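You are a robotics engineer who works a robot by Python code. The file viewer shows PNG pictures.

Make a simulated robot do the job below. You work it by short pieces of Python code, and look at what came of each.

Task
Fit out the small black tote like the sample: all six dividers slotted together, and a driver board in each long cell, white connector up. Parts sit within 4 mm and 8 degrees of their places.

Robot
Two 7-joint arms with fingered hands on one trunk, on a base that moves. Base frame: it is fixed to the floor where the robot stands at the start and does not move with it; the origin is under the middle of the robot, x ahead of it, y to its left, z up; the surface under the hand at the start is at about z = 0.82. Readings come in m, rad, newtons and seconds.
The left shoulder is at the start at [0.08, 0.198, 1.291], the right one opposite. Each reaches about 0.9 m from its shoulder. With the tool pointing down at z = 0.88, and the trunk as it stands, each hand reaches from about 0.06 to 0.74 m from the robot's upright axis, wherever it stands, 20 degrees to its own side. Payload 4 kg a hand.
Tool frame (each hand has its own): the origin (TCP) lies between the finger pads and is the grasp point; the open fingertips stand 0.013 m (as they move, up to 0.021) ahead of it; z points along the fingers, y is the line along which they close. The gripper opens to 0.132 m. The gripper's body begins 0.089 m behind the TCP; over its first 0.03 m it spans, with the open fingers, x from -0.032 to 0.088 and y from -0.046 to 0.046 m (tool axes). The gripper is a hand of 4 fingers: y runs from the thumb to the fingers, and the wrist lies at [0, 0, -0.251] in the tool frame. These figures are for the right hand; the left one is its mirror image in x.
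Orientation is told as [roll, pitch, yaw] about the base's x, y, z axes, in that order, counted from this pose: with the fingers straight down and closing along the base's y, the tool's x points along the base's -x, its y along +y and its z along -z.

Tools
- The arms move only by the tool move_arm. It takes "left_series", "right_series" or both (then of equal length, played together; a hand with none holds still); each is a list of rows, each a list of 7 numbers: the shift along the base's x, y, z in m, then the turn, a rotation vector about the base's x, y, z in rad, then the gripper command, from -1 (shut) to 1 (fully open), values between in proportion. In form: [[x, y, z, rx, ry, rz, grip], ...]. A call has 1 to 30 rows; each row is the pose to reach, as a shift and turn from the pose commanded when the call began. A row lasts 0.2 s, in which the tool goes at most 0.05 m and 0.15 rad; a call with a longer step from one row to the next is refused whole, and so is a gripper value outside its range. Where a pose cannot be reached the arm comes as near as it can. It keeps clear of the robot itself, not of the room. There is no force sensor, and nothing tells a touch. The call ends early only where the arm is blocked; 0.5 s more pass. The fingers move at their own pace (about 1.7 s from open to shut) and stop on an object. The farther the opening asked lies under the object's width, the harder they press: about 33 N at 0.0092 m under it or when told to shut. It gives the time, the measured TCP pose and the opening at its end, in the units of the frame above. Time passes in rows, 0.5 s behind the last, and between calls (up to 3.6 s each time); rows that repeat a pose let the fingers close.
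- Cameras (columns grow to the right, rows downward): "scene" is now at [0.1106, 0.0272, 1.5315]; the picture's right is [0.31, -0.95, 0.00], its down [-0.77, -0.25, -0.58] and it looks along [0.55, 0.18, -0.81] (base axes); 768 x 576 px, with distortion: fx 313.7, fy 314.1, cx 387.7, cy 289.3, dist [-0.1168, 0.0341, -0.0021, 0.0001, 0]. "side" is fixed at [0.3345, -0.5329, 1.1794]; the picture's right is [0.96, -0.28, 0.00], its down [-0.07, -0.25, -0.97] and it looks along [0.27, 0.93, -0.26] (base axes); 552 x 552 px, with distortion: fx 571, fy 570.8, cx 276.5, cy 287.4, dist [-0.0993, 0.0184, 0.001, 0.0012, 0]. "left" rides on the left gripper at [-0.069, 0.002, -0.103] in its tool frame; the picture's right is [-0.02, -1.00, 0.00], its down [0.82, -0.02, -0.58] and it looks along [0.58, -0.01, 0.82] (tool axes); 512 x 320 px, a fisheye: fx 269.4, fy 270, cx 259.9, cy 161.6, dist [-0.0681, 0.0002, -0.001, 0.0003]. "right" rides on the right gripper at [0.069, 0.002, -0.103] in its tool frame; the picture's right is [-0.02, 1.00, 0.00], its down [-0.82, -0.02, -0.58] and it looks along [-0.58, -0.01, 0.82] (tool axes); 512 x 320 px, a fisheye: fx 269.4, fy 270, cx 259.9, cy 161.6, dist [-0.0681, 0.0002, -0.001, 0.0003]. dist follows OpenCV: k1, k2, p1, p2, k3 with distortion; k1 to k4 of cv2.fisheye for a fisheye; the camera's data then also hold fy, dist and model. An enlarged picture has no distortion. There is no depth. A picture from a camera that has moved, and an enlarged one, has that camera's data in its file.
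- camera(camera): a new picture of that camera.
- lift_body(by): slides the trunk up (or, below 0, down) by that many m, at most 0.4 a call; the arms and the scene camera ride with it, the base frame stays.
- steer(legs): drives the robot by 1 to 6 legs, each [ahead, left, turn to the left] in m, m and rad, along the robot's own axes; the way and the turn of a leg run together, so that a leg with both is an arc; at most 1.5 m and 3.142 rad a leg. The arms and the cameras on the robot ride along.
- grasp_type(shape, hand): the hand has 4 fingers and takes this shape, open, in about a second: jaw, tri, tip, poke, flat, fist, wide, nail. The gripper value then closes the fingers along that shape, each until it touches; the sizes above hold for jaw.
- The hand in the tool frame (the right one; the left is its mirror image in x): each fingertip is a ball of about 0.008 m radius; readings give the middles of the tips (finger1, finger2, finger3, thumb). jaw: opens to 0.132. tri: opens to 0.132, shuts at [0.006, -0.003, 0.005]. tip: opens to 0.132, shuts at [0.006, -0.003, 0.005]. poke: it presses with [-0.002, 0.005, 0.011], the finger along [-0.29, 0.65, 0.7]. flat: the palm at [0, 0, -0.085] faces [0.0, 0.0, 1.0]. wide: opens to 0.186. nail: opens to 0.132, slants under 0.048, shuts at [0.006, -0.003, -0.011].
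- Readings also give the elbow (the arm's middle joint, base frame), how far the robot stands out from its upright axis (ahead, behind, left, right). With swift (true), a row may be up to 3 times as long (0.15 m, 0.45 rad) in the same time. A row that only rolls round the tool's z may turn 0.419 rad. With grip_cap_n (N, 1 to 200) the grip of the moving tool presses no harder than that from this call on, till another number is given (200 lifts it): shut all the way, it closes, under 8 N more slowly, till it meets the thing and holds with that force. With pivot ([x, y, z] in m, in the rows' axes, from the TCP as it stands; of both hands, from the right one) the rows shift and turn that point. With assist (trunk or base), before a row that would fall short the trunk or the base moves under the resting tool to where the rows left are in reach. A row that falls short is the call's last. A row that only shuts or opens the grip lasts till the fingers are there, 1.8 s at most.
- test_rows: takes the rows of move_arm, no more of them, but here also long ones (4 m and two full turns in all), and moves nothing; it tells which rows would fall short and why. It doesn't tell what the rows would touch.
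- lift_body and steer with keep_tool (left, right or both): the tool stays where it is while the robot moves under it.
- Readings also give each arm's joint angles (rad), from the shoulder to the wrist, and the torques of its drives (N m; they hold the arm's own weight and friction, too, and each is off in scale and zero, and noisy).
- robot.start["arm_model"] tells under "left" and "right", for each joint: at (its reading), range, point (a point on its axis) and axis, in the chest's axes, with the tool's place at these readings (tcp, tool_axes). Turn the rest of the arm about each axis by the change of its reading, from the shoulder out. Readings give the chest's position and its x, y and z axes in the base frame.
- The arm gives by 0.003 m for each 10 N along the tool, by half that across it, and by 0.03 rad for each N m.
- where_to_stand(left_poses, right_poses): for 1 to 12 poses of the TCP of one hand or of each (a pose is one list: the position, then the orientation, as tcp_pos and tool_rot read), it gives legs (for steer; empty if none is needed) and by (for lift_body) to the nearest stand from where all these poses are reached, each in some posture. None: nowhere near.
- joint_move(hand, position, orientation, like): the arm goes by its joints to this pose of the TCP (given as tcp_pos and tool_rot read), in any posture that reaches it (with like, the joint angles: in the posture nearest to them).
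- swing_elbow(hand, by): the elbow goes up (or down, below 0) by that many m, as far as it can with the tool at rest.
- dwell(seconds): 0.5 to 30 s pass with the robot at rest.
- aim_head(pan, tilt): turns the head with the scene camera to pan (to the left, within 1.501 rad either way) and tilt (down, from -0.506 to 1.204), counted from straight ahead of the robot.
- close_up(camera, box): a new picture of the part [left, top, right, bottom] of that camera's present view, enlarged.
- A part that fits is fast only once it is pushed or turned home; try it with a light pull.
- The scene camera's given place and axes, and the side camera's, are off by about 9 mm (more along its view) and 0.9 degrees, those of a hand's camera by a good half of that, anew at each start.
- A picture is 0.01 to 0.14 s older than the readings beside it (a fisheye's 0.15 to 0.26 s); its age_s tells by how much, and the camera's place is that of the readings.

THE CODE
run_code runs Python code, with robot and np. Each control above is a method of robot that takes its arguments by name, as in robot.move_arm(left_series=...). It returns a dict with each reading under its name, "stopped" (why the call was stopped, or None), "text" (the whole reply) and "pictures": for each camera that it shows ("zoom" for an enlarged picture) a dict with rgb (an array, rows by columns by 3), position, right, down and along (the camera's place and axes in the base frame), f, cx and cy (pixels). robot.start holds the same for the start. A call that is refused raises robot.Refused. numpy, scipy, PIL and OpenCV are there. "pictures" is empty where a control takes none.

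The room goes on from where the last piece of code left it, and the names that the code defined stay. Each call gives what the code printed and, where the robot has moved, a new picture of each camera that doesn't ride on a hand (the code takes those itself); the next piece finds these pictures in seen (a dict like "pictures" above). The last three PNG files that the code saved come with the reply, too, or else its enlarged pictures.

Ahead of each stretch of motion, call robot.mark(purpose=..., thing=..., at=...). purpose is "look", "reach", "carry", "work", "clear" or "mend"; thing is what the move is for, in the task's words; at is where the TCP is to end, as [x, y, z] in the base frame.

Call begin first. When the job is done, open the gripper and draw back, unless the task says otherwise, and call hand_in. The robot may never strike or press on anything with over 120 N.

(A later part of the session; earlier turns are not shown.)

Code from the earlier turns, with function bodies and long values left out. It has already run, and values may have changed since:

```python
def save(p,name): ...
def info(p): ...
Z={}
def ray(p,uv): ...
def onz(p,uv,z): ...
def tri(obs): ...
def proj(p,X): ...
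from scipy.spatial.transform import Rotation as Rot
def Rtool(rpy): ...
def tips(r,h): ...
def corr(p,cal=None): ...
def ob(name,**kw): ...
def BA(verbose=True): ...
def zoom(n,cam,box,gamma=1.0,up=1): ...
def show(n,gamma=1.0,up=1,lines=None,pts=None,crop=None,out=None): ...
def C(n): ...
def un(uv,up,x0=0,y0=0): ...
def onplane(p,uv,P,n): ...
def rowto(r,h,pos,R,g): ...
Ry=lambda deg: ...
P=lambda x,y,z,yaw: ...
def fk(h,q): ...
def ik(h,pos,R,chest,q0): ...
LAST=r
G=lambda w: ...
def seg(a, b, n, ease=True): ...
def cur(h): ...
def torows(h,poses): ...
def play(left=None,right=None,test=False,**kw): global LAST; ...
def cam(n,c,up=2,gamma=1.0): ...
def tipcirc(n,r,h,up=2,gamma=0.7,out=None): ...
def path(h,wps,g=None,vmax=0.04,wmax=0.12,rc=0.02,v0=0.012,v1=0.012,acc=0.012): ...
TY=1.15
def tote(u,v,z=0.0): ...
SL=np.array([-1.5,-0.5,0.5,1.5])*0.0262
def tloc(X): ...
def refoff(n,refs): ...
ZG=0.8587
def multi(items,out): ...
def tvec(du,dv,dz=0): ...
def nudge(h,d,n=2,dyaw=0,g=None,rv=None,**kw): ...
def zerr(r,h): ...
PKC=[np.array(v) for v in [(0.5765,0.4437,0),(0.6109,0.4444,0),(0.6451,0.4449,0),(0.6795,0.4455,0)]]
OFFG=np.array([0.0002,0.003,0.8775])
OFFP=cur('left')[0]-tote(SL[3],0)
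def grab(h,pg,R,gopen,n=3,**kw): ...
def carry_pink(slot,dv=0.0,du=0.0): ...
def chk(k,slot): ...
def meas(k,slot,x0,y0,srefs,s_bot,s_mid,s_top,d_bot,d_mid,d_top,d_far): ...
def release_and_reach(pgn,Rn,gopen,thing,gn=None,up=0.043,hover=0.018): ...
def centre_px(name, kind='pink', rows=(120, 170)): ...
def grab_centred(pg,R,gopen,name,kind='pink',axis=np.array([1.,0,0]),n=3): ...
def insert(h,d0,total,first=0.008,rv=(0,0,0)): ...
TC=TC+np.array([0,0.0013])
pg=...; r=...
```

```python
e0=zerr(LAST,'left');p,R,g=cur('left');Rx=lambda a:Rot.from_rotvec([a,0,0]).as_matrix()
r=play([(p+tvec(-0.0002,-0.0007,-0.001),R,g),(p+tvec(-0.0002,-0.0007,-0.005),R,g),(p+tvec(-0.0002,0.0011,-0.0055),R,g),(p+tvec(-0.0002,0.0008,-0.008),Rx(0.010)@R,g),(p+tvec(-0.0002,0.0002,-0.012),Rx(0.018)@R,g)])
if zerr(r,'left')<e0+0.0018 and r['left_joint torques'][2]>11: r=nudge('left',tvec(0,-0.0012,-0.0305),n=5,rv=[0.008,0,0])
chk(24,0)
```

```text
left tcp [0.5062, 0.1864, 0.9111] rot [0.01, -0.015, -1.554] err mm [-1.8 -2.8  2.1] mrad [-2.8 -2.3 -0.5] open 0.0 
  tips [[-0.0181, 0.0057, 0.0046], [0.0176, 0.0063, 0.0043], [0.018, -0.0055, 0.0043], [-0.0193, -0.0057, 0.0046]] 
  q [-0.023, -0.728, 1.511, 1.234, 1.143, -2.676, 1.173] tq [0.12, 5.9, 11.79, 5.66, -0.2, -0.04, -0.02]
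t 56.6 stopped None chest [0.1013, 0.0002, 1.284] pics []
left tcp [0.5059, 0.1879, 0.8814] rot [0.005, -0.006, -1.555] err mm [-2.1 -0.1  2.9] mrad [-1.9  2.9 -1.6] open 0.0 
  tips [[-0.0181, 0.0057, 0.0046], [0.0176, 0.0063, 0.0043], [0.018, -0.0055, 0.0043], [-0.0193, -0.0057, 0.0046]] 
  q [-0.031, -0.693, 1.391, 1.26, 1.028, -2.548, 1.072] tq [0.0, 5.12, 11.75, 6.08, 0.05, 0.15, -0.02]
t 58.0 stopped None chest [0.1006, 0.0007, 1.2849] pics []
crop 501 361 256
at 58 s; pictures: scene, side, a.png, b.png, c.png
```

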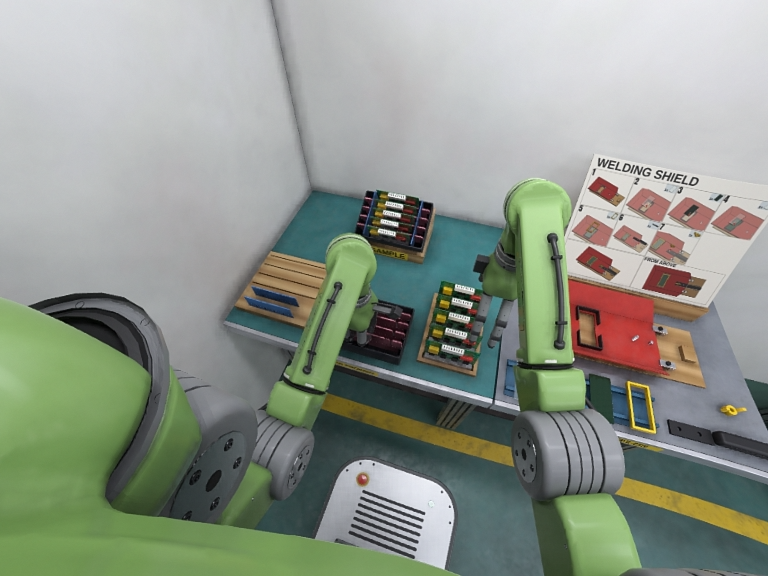

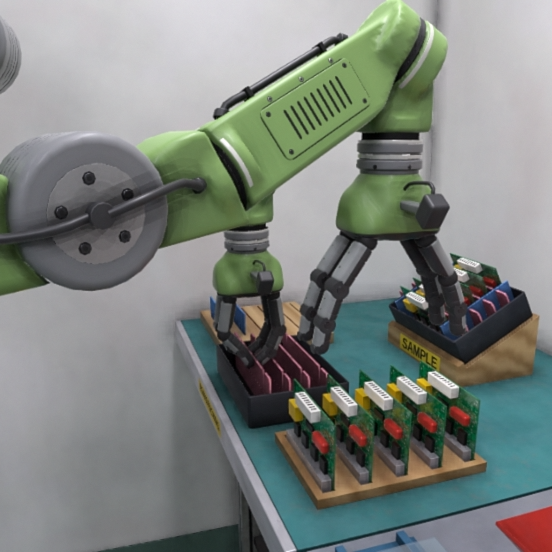

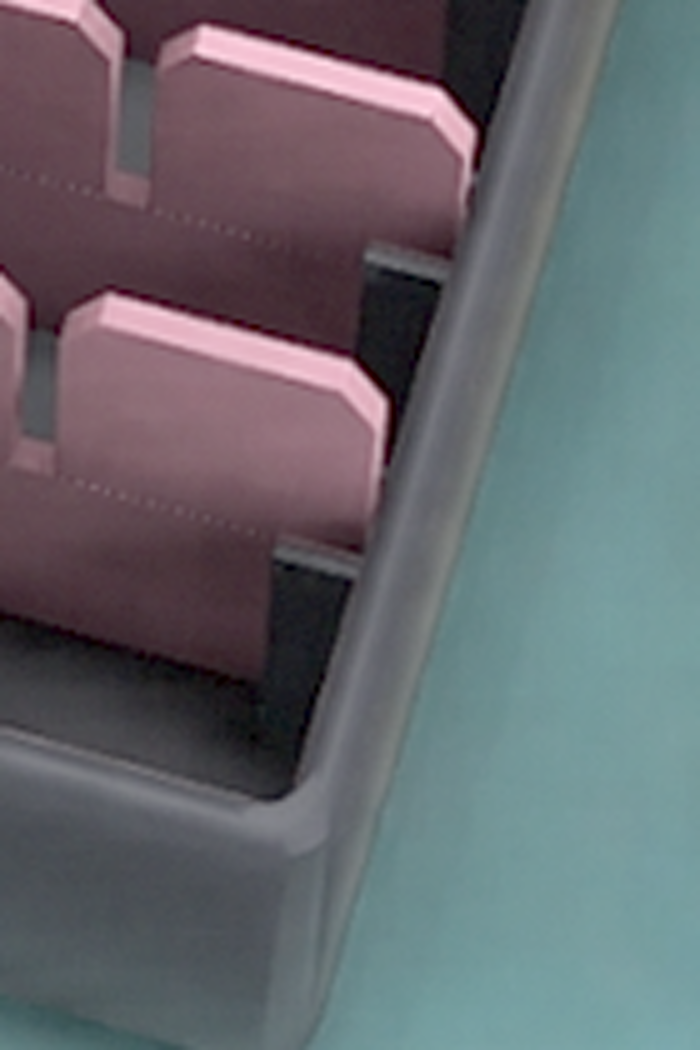

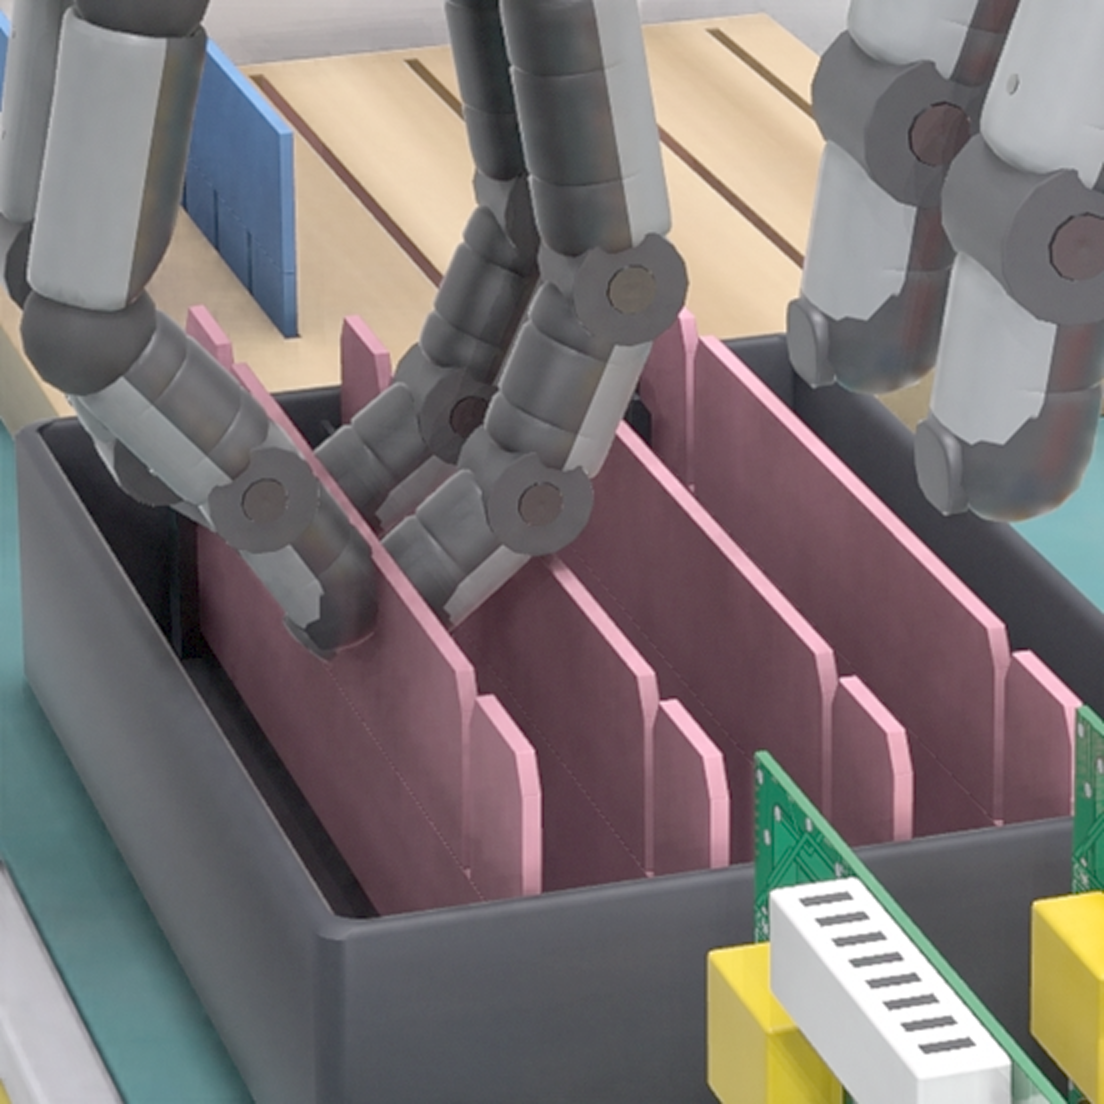

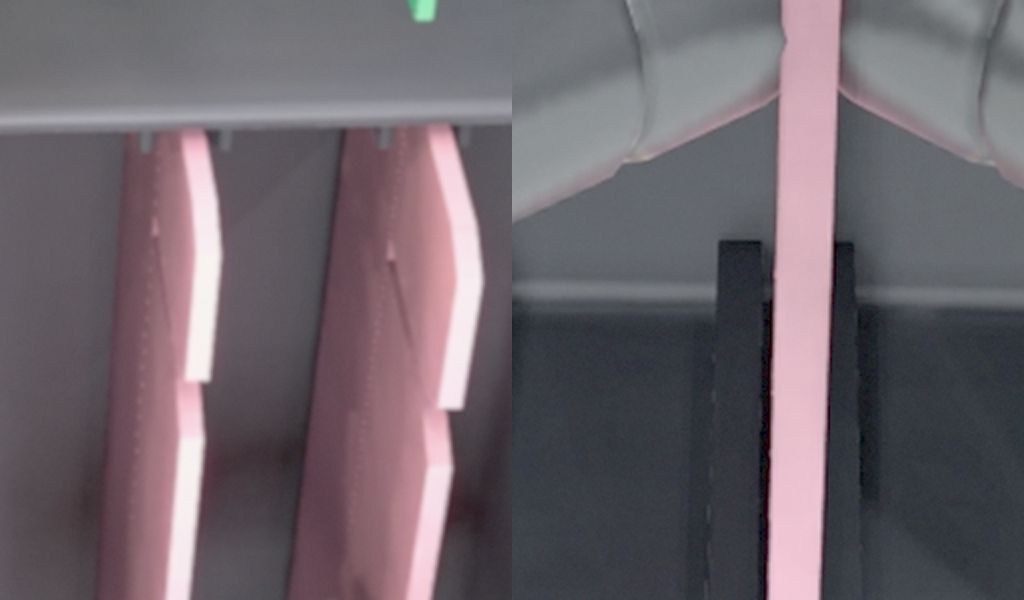

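```python
zoom('s_b','scene',[232,262,332,337]);multi([('s_b',(90,170,200,280),5,0.8),('s_b',(370,240,480,350),5,0.8)],'a')
show('s_b',out='b')
c=cur('left')
for yaw in [-178.85,1.15]:
    print(yaw)
    play([(np.array([0.543,0.459,0.93]),Ry(-88.8),-1),(tote(0.0131,0.0686,0.95),Ry(yaw),-1),(tote(0.0131,0.0686,0.885),Ry(yaw),-1),(tote(0.0131,-0.0686,0.95),Ry(yaw),-1),(tote(0.0131,-0.0686,0.885),Ry(yaw),-1)],test=True)
```

```text
-178.85
every row is in reach
left fingertips at the last pose, as now bent (base frame): [[0.541, 0.11, 0.882], [0.577, 0.11, 0.883], [0.576, 0.122, 0.883], [0.539, 0.12, 0.883]]
1.15
every row is in reach
left fingertips at the last pose, as now bent (base frame): [[0.576, 0.122, 0.882], [0.54, 0.122, 0.883], [0.541, 0.11, 0.883], [0.577, 0.111, 0.883]]
at 58 s; pictures: scene, side, s_b.png, a.png, b.png
```

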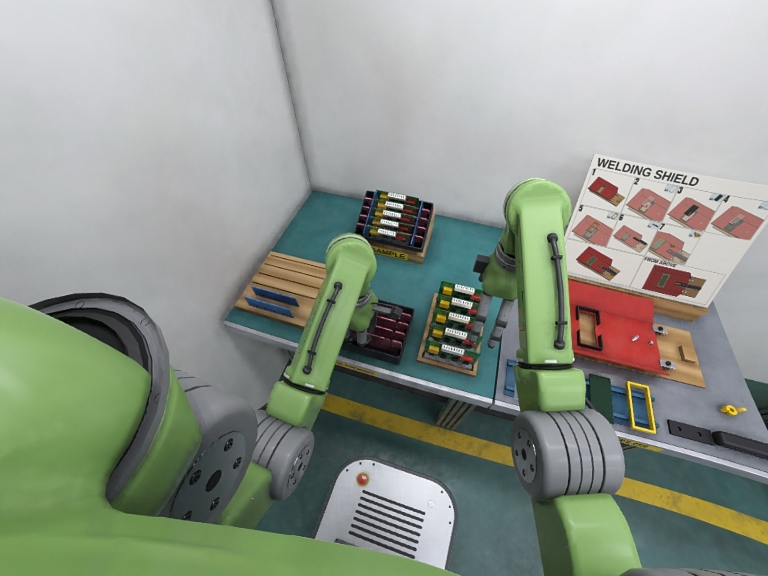

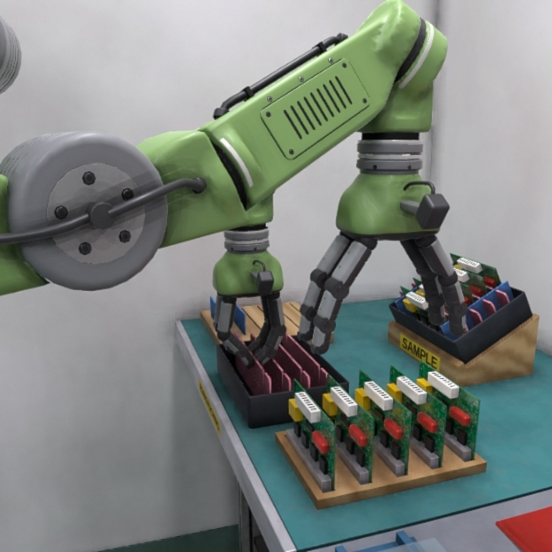

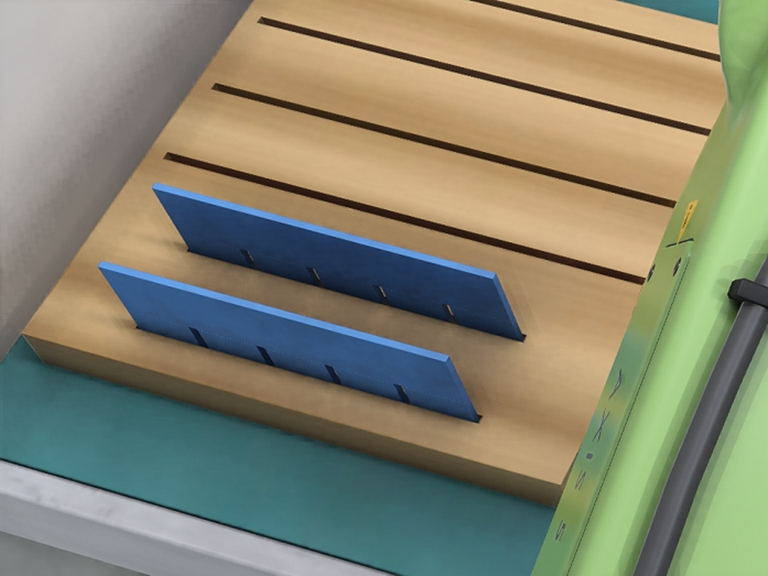

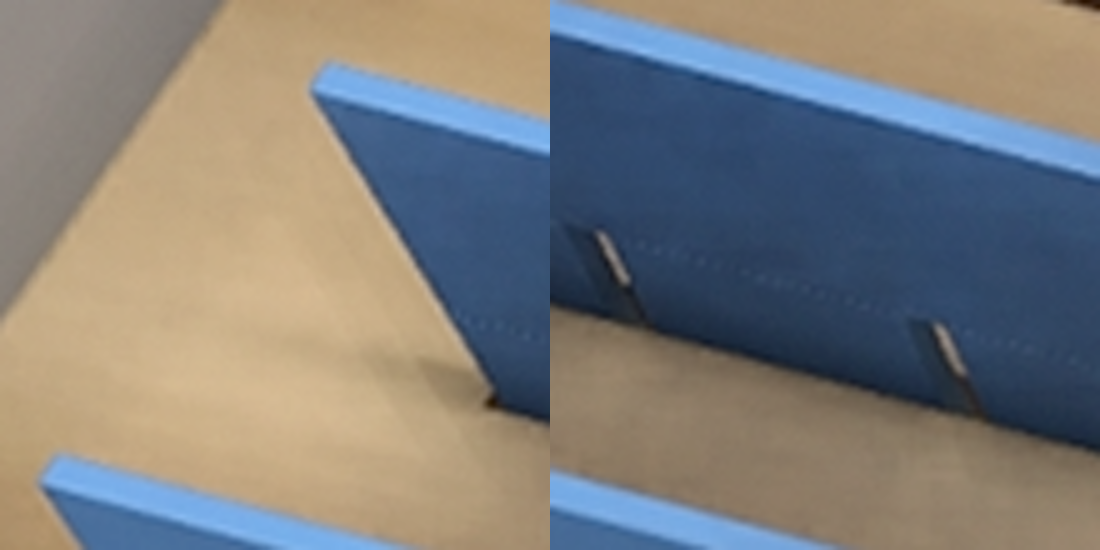

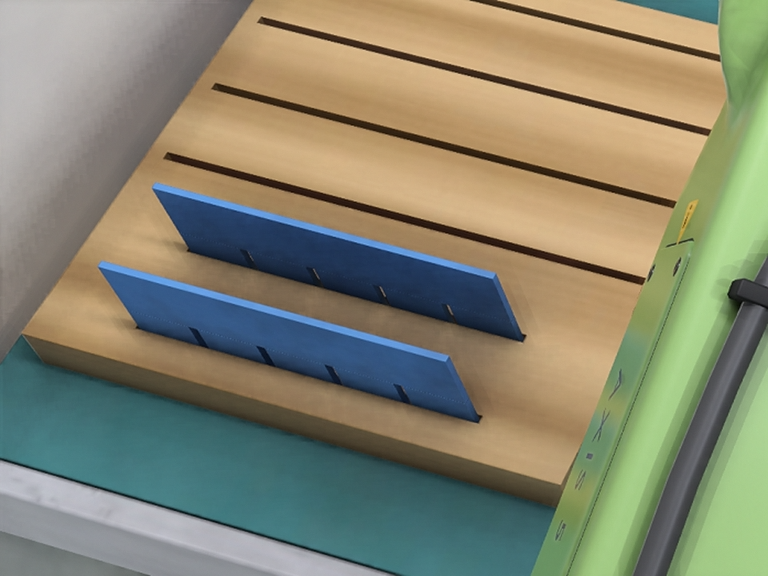

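```python
so=np.array([-2.2,0.2])*Z['s_b']['f']/1878
BL={}
for nm,a,b in [('b2',(152.5,188.5),(494,277)),('b1',(98.5,267),(446,361))]:
    A_=onz(C('s_b'),np.array(a)-so,0.8788);B_=onz(C('s_b'),np.array(b)-so,0.8788);BL[nm]=(A_+B_)/2+[0.00135,0,0];print(nm,A_,B_,np.linalg.norm(A_-B_),BL[nm])
print('p1 slot left end',onz(C('s_b'),np.array([167,155.5])-so,0.84))
pg=np.array([BL['b2'][0],BL['b2'][1]-0.0131,0])+OFFG+[0,0.001,-0.0008]
r=release_and_reach(pg,Ry(-88.7),G(0.0095),'blue divider',hover=0.019)
zoom('l25z','left',[170,10,350,250],up=2,gamma=0.8);print(centre_px('l25z','blue'));zoom('s_25','scene',[310,270,430,365],gamma=0.6);zoom('d_25','side',[215,300,330,415],up=2,gamma=0.6)
```

```text
b2 [0.539  0.507  0.8788] [0.5429 0.3773 0.8788] 0.1297517925333083 [0.5423 0.4422 0.8788]
b1 [0.5048 0.5063 0.8788] [0.5081 0.3767 0.8788] 0.12960926240300644 [0.5078 0.4415 0.8788]
p1 slot left end [0.5739 0.5389 0.84  ]
left tcp [0.5056, 0.1877, 0.8815] rot [0.005, -0.006, -1.555] err mm [-2.4 -0.3  3. ] mrad [-1.9  2.9 -1.6] open 0.0088 
  tips [[-0.0176, 0.0105, 0.0046], [0.0173, 0.0114, 0.0047], [0.018, -0.0123, 0.0049], [-0.0186, -0.0108, 0.0054]] 
  q [-0.031, -0.693, 1.391, 1.26, 1.028, -2.548, 1.072] tq [0.32, 5.32, 12.28, 6.19, 0.06, 0.04, 0.04]
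t 59.3 stopped None chest [0.1004, 0.0006, 1.285] pics []
left tcp [0.5385, 0.4296, 0.8959] rot [-0.002, -0.007, -1.548] err mm [-4.  -3.5  0.2] mrad [-7.   1.8  0.1] open 0.0108 
  tips [[-0.018, 0.0119, 0.0052], [0.0182, 0.0127, 0.0054], [0.0183, -0.0133, 0.0052], [-0.0183, -0.0134, 0.0054]] 
  q [0.572, -0.215, 1.283, 0.853, 0.979, -2.489, 0.424] tq [-0.36, 9.7, 13.21, 6.2, -0.06, 0.11, -0.02]
t 62.2 stopped None chest [0.0996, 0.0009, 1.2908] pics []
[257.5 256.5]
at 62 s; pictures: scene, side, l25z.png, s_25.png, d_25.png
```

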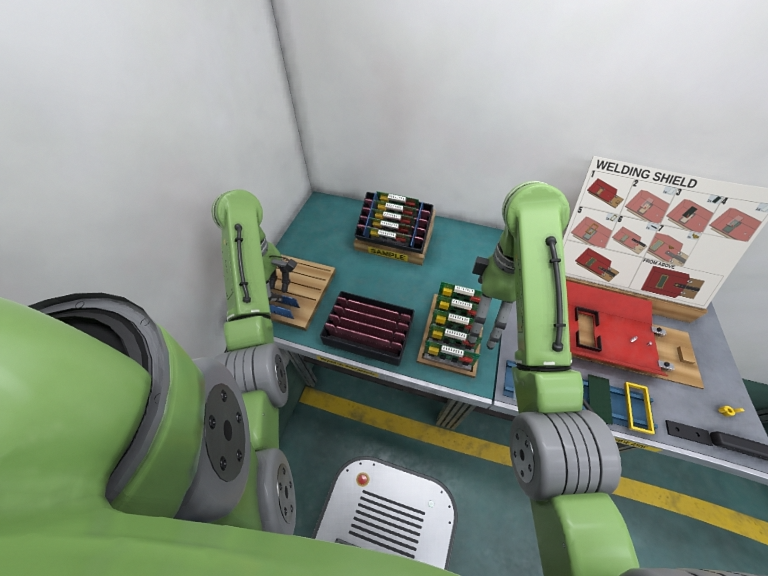

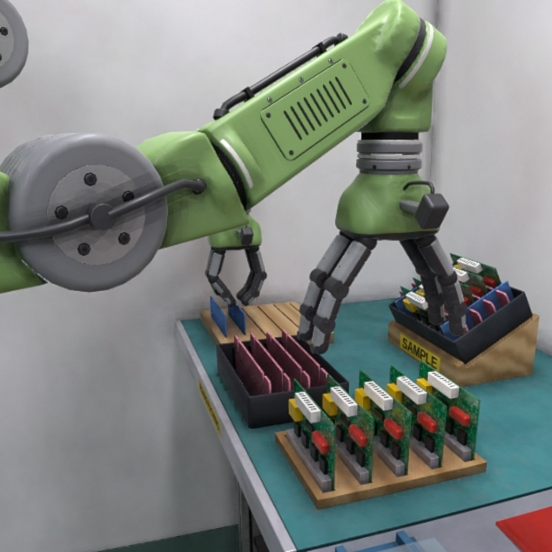

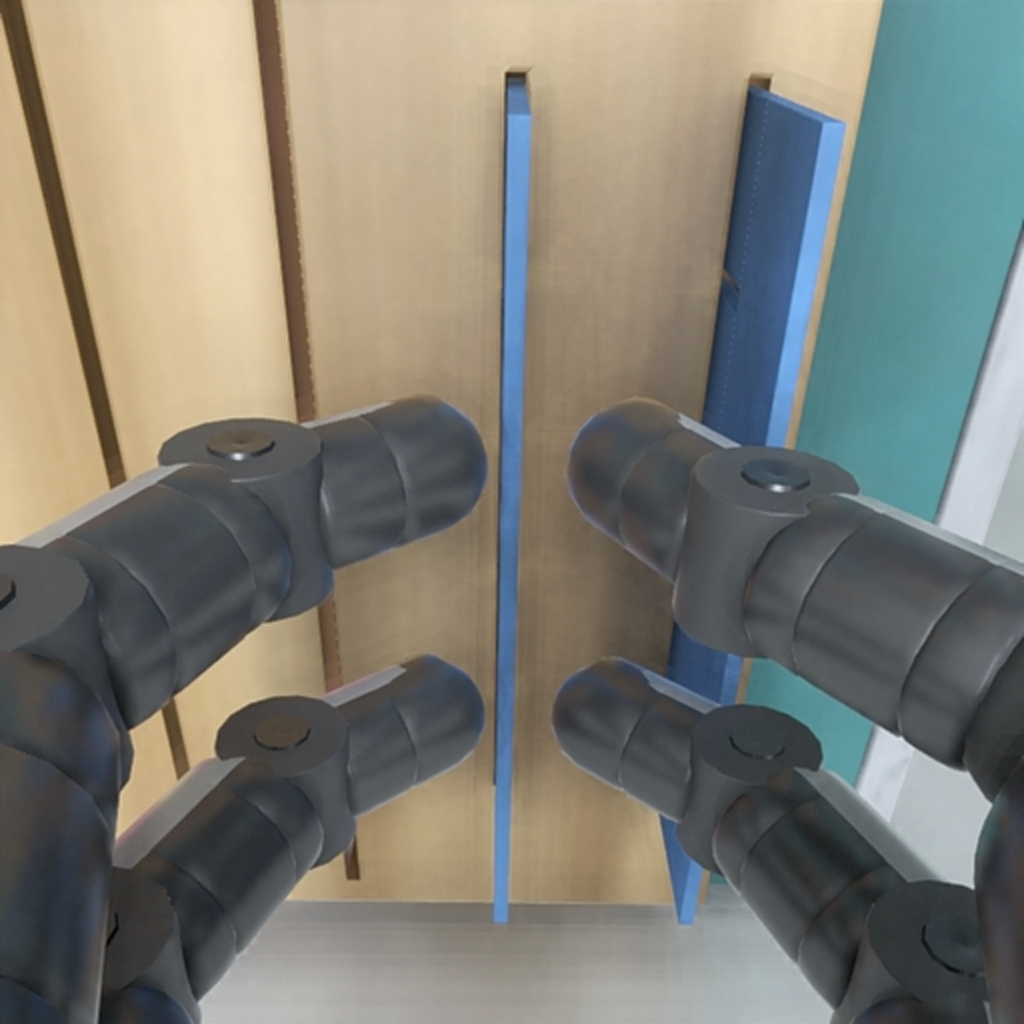

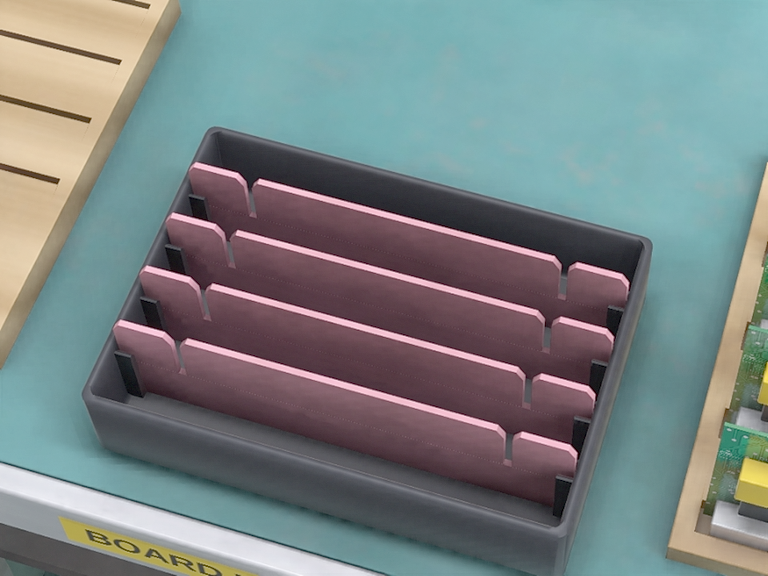

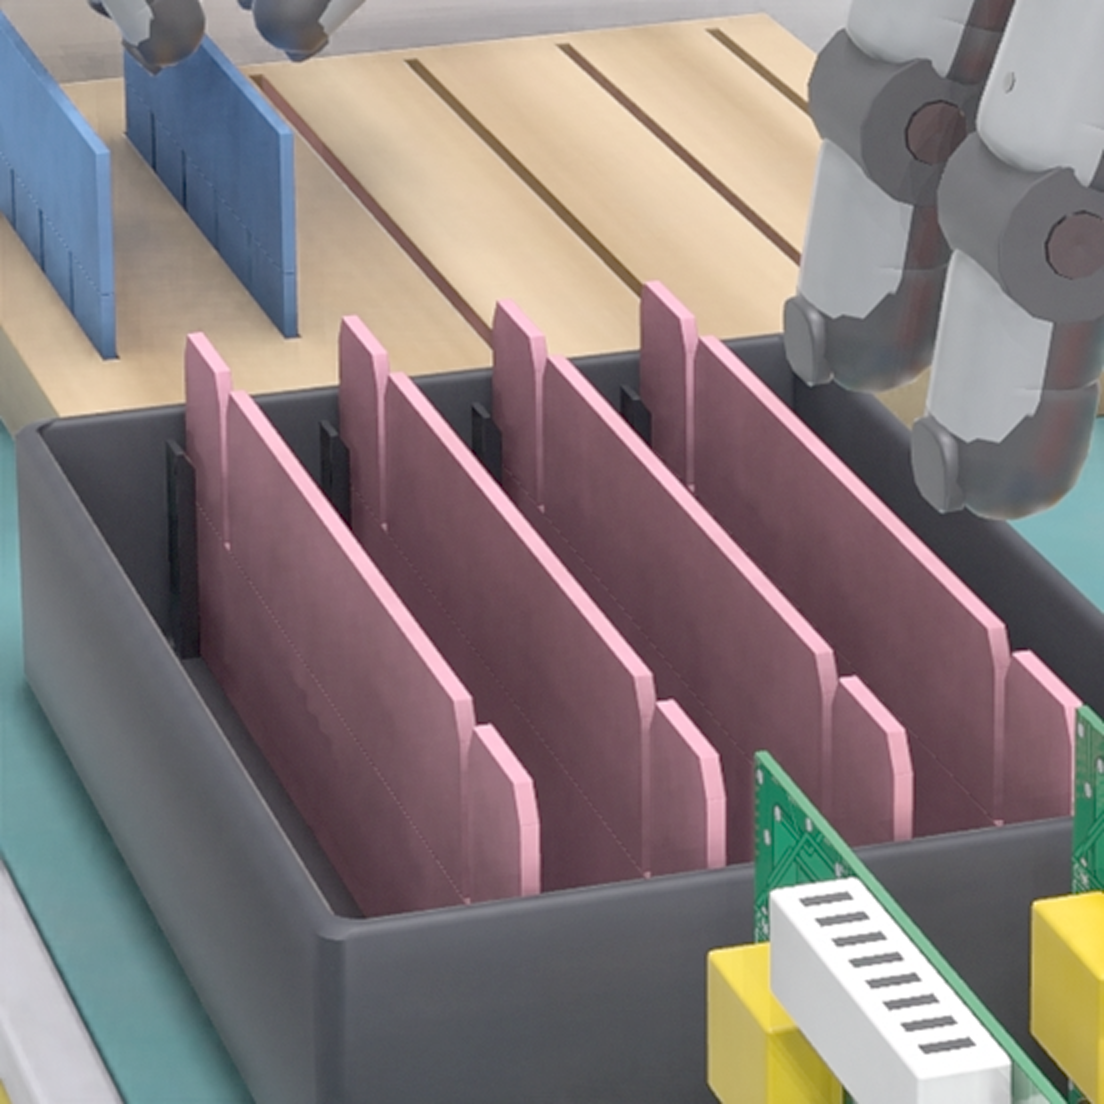

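```python
pg=cur('left')[0]+[0.0002,0.0,-0.019]
r=grab_centred(pg,Ry(-88.7),G(0.0095),'l26z',kind='blue')
zoom('l27z','left',[170,10,350,250],up=2,gamma=0.8)
def carry_blue(v,off,Rt):
    pg,R,_=cur('left');tg=tote(0.0131,v,0.9334)+off
    robot.mark(purpose='carry',thing='blue divider',at=[float(x) for x in tg+[0,0,-0.046]])
    L=path('left',[(pg+[0,0,0.05],R),(pg+[0,-0.03,0.075],Ry(-80)),(tg+[0,0,0.016],Rt),(tg,Rt)],rc=0.02,v0=0.006,v1=0.005,wmax=0.14)
    print(len(L),[np.round(l[0],3).tolist() for l in L]);return play(L)
if r is not None:
    r=carry_blue(-0.0686,np.array([0.001,0.002,0]),Ry(TY))
    zoom('s_28','scene',[330,275,430,365],gamma=0.6);zoom('d_28','side',[235,300,350,415],up=2,gamma=0.6);zoom('r28z','right',[205,165,355,315],up=2,gamma=0.7);zoom('l28y','left',[170,10,350,320],up=2,gamma=0.6)
```

```text
left tcp [0.5404, 0.4315, 0.8774] rot [-0.002, -0.007, -1.55] err mm [-2.3 -1.6  0.7] mrad [-7.   1.8 -1.9] open 0.0108 
  tips [[-0.018, 0.0119, 0.0052], [0.0182, 0.0127, 0.0054], [0.0183, -0.0133, 0.0052], [-0.0183, -0.0134, 0.0054]] 
  q [0.574, -0.204, 1.218, 0.878, 0.934, -2.428, 0.375] tq [0.42, 10.63, 12.97, 5.85, 0.06, 0.0, 0.02]
t 63.2 stopped None chest [0.0999, 0.0012, 1.2908] pics []
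offset mm 0.4069767441860465
left tcp [0.5405, 0.4314, 0.8771] rot [-0.002, -0.007, -1.55] err mm [-2.2 -1.7  0.4] mrad [-7.   1.8 -1.9] open 0.0004 
  tips [[-0.017, 0.0059, 0.004], [0.0185, 0.0062, 0.0046], [0.0184, -0.0049, 0.0045], [-0.0187, -0.006, 0.0042]] 
  q [0.574, -0.204, 1.218, 0.878, 0.932, -2.426, 0.375] tq [0.15, 10.09, 12.84, 6.16, 0.06, -0.03, 0.01]
t 64.4 stopped None chest [0.1, 0.0013, 1.2908] pics []
16 [[0.543, 0.433, 0.888], [0.543, 0.433, 0.91], [0.543, 0.421, 0.937], [0.543, 0.394, 0.951], [0.545, 0.367, 0.951], [0.547, 0.34, 0.951], [0.549, 0.313, 0.951], [0.551, 0.286, 0.951], [0.552, 0.26, 0.951], [0.554, 0.233, 0.95], [0.556, 0.206, 0.95], [0.558, 0.179, 0.95], [0.559, 0.152, 0.95], [0.561, 0.131, 0.949], [0.562, 0.12, 0.944], [0.562, 0.12, 0.933]]
left tcp [0.5589, 0.118, 0.9353] rot [-0.001, 0.002, 0.015] err mm [-2.8 -1.8  1.9] mrad [-1.   2.  -5.1] open 0.0005 
  tips [[-0.017, 0.0059, 0.004], [0.0185, 0.0062, 0.0046], [0.0184, -0.0049, 0.0045], [-0.0187, -0.006, 0.0042]] 
  q [-0.208, -0.471, 1.637, 0.806, 1.061, -2.595, 2.852] tq [0.01, 8.31, 13.75, 6.46, -0.03, 0.09, -0.06]
t 68.4 stopped None chest [0.1002, 0.0005, 1.2855] pics []
at 68 s; pictures: scene, side, d_28.png, r28z.png, l28y.png
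```

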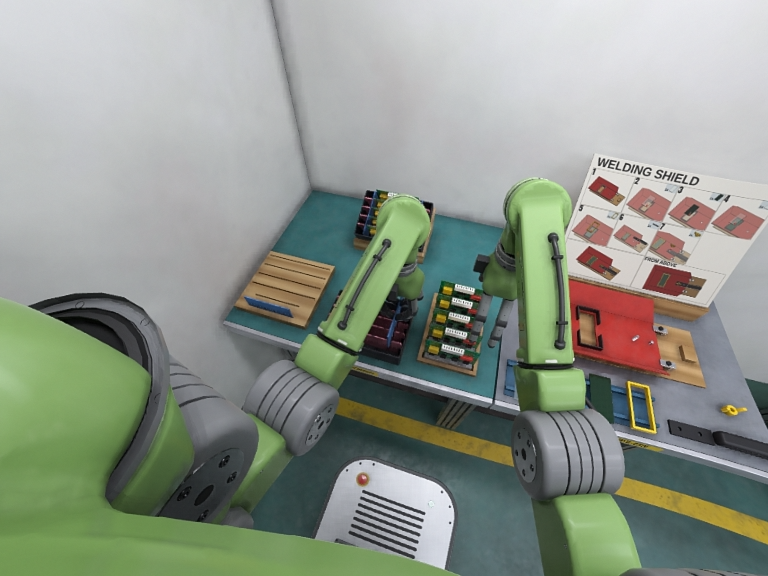

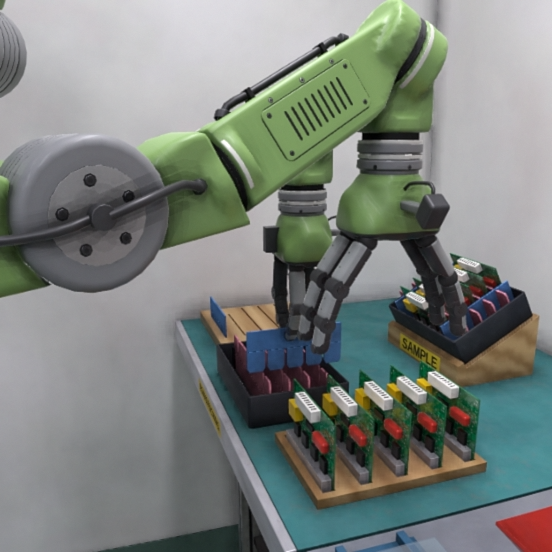

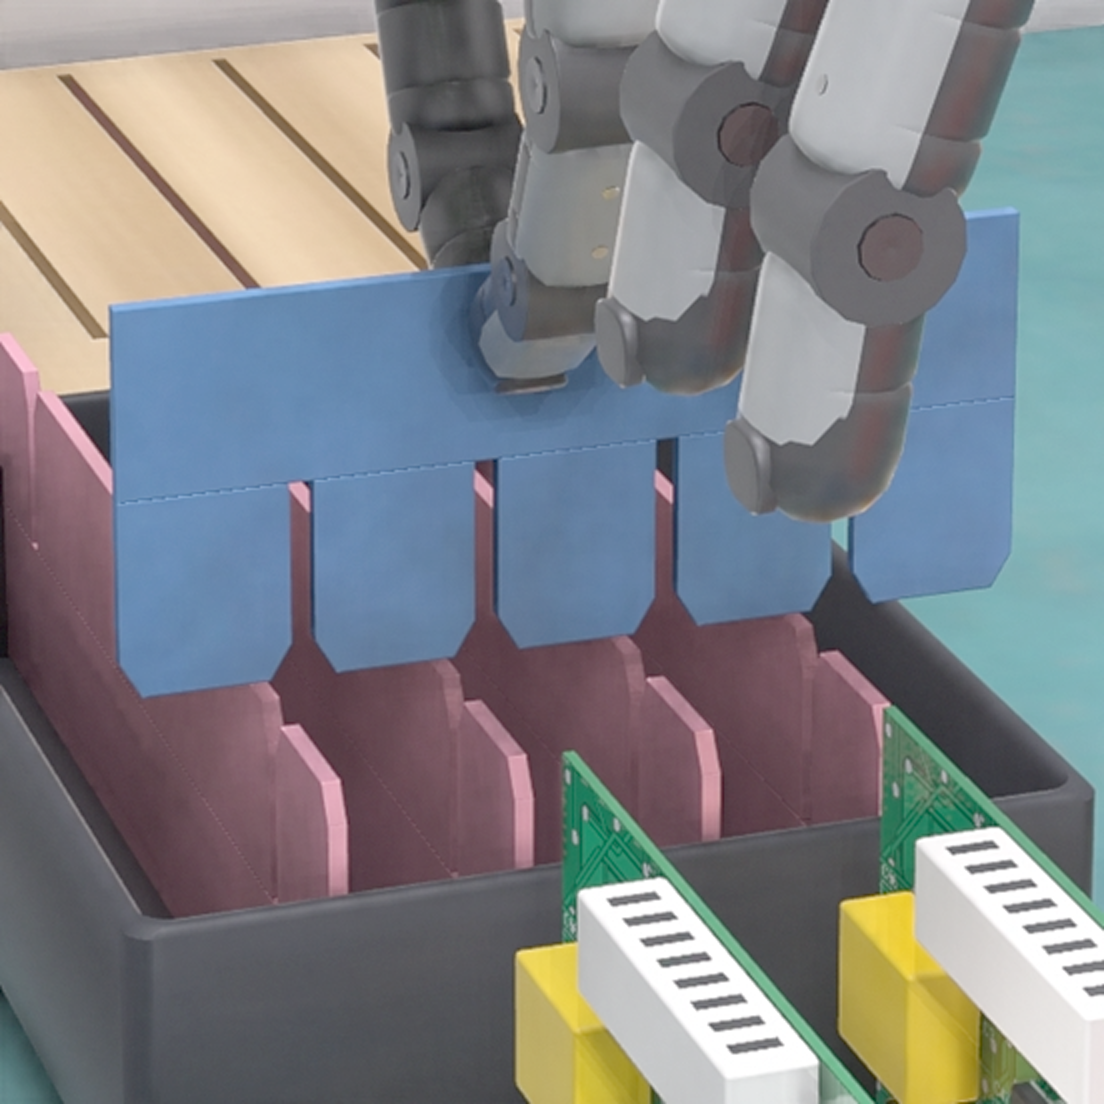

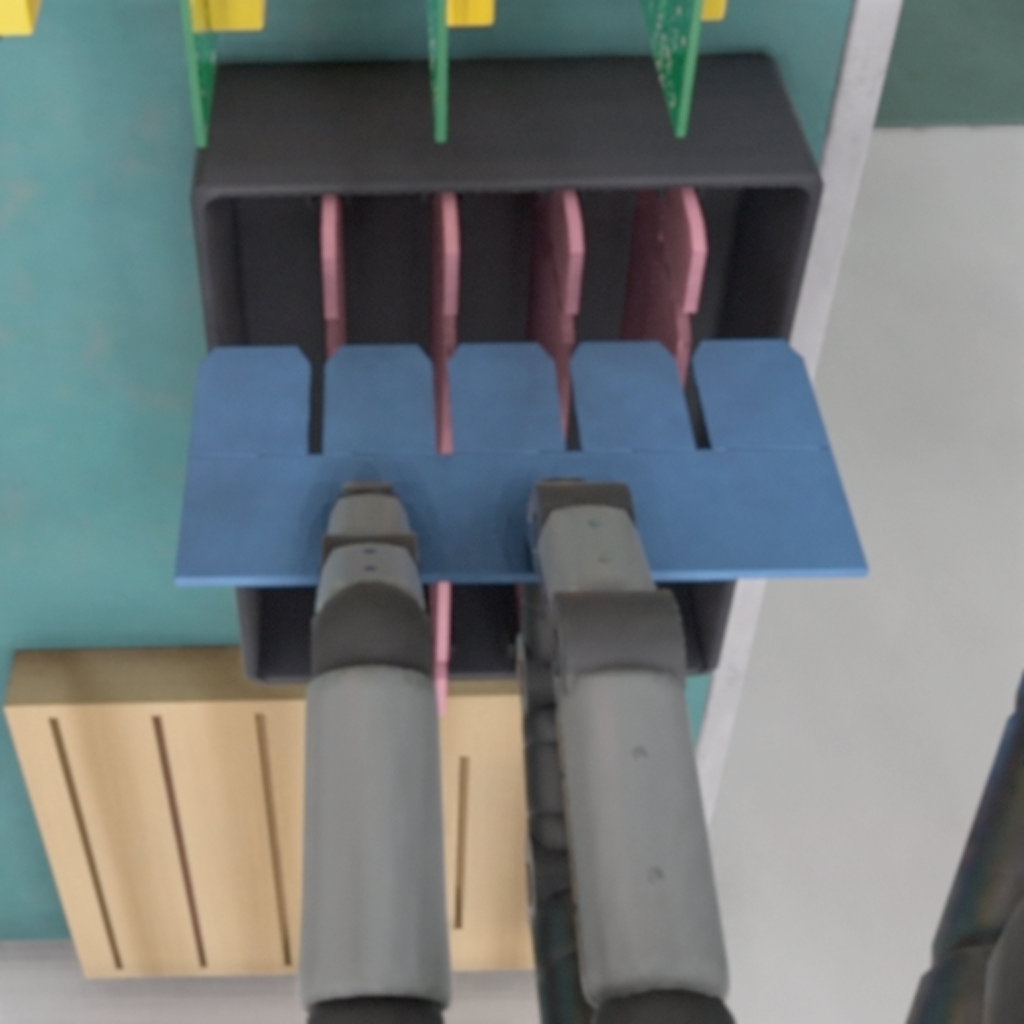

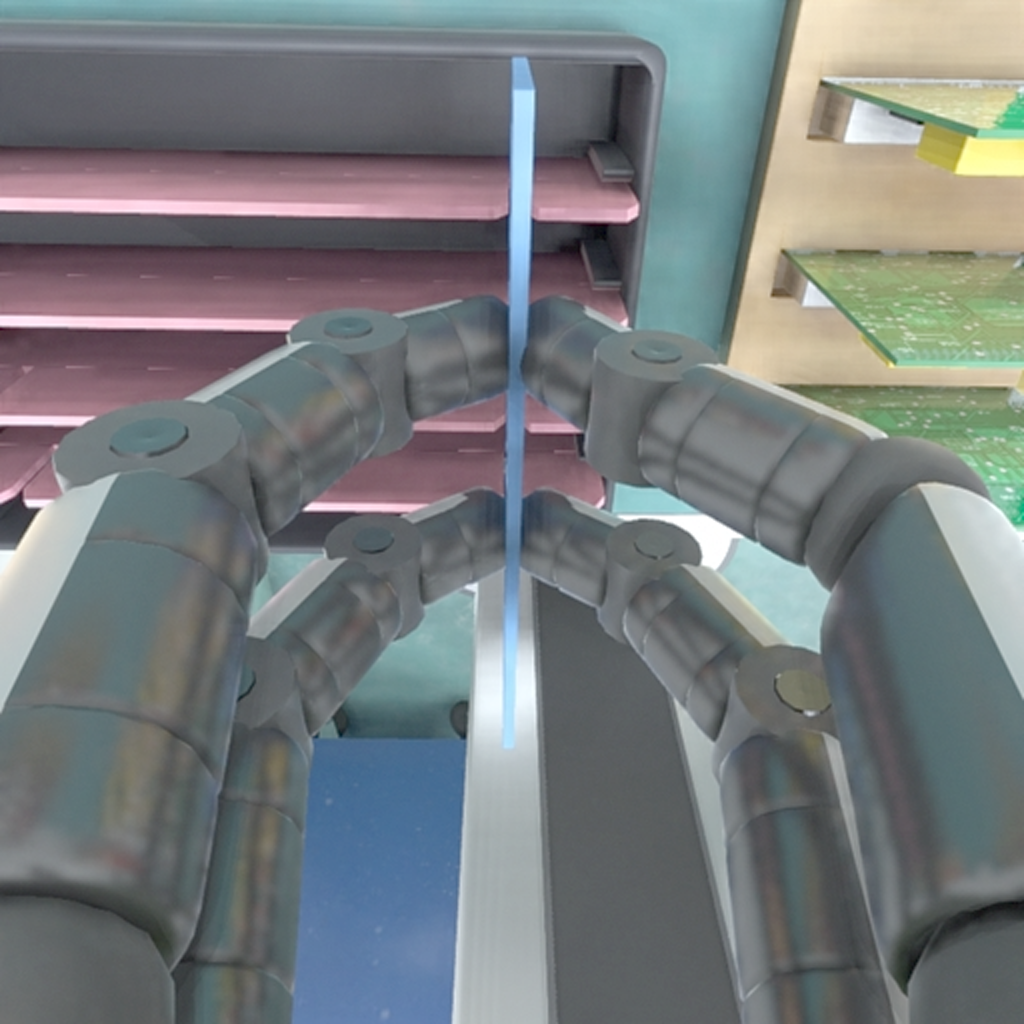

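```python
nv=tvec(0,1)
def onv(n,uv,v,up=2,off=0): return tloc(onplane(C(n),un(uv,up)-off,tote(0,v,0.87),nv))
for uv in [(299,482),(485,461),(665,438),(306,643),(488,620),(666,596),(143,697),(993,587),(112,311),(1018,212)]: print('blue',uv,onv('d_28',uv,-0.07))
for uv in [(288,727),(474,702),(655,678),(829,653)]: print('pinktop',uv,onv('d_28',uv,-0.0735))
show('s_28',gamma=0.6,up=2,crop=(250,100,700,576),out='a')
```

```text
blue (299, 482) [-0.0371 -0.07    0.9121]
blue (485, 461) [-0.0108 -0.07    0.9119]
blue (665, 438) [ 0.0153 -0.07    0.912 ]
blue (306, 643) [-0.0364 -0.07    0.8887]
blue (488, 620) [-0.0104 -0.07    0.8886]
blue (666, 596) [ 0.0156 -0.07    0.8887]
blue (143, 697) [-0.0593 -0.07    0.884 ]
blue (993, 587) [ 0.0647 -0.07    0.8836]
blue (112, 311) [-0.0625 -0.07    0.9393]
blue (1018, 212) [ 0.0672 -0.07    0.9391]
pinktop (288, 727) [-0.0401 -0.0735  0.8784]
pinktop (474, 702) [-0.0136 -0.0735  0.8784]
pinktop (655, 678) [ 0.0127 -0.0735  0.8784]
pinktop (829, 653) [ 0.0385 -0.0735  0.8786]
at 68 s; pictures: a.png
```

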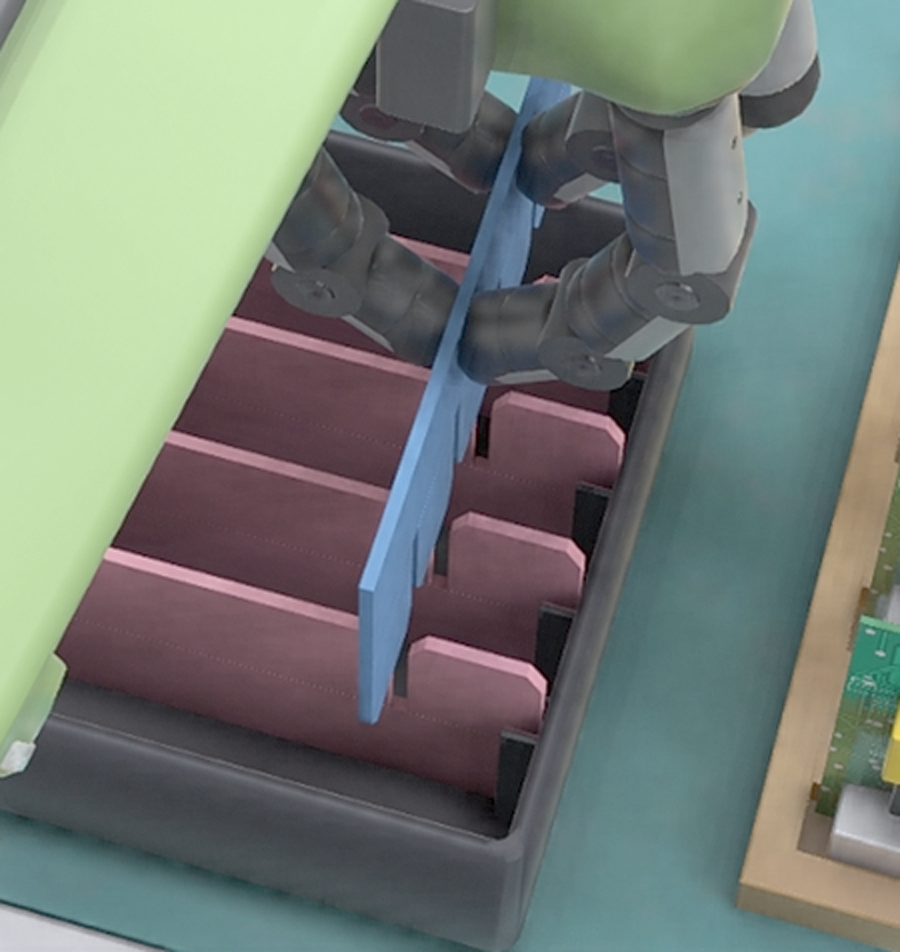

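```python
p,R,g=cur('left');d=tvec(-0.0031,0)
r=play([(p+d+[0,0,-0.003],R,g),(p+d+[0,0,-0.009],R,g),(p+d+[0,0,-0.016],R,g)])
zoom('s_29','scene',[330,275,430,365],gamma=0.6);zoom('d_29','side',[235,300,350,415],up=2,gamma=0.6);zoom('l29y','left',[170,10,350,320],up=2,gamma=0.6)
```

```text
left tcp [0.5562, 0.1173, 0.9194] rot [-0.002, 0.004, 0.022] err mm [-2.4 -2.4  2. ] mrad [-2.1  4.   1.9] open 0.0005 
  tips [[-0.017, 0.0059, 0.004], [0.0185, 0.0062, 0.0046], [0.0184, -0.0049, 0.0045], [-0.0187, -0.006, 0.0042]] 
  q [-0.211, -0.49, 1.59, 0.85, 1.021, -2.543, 2.822] tq [0.29, 8.23, 13.27, 5.93, 0.08, 0.07, -0.01]
t 69.3 stopped None chest [0.1002, 0.0004, 1.2855] pics []
at 69 s; pictures: scene, side, s_29.png, d_29.png, l29y.png
```

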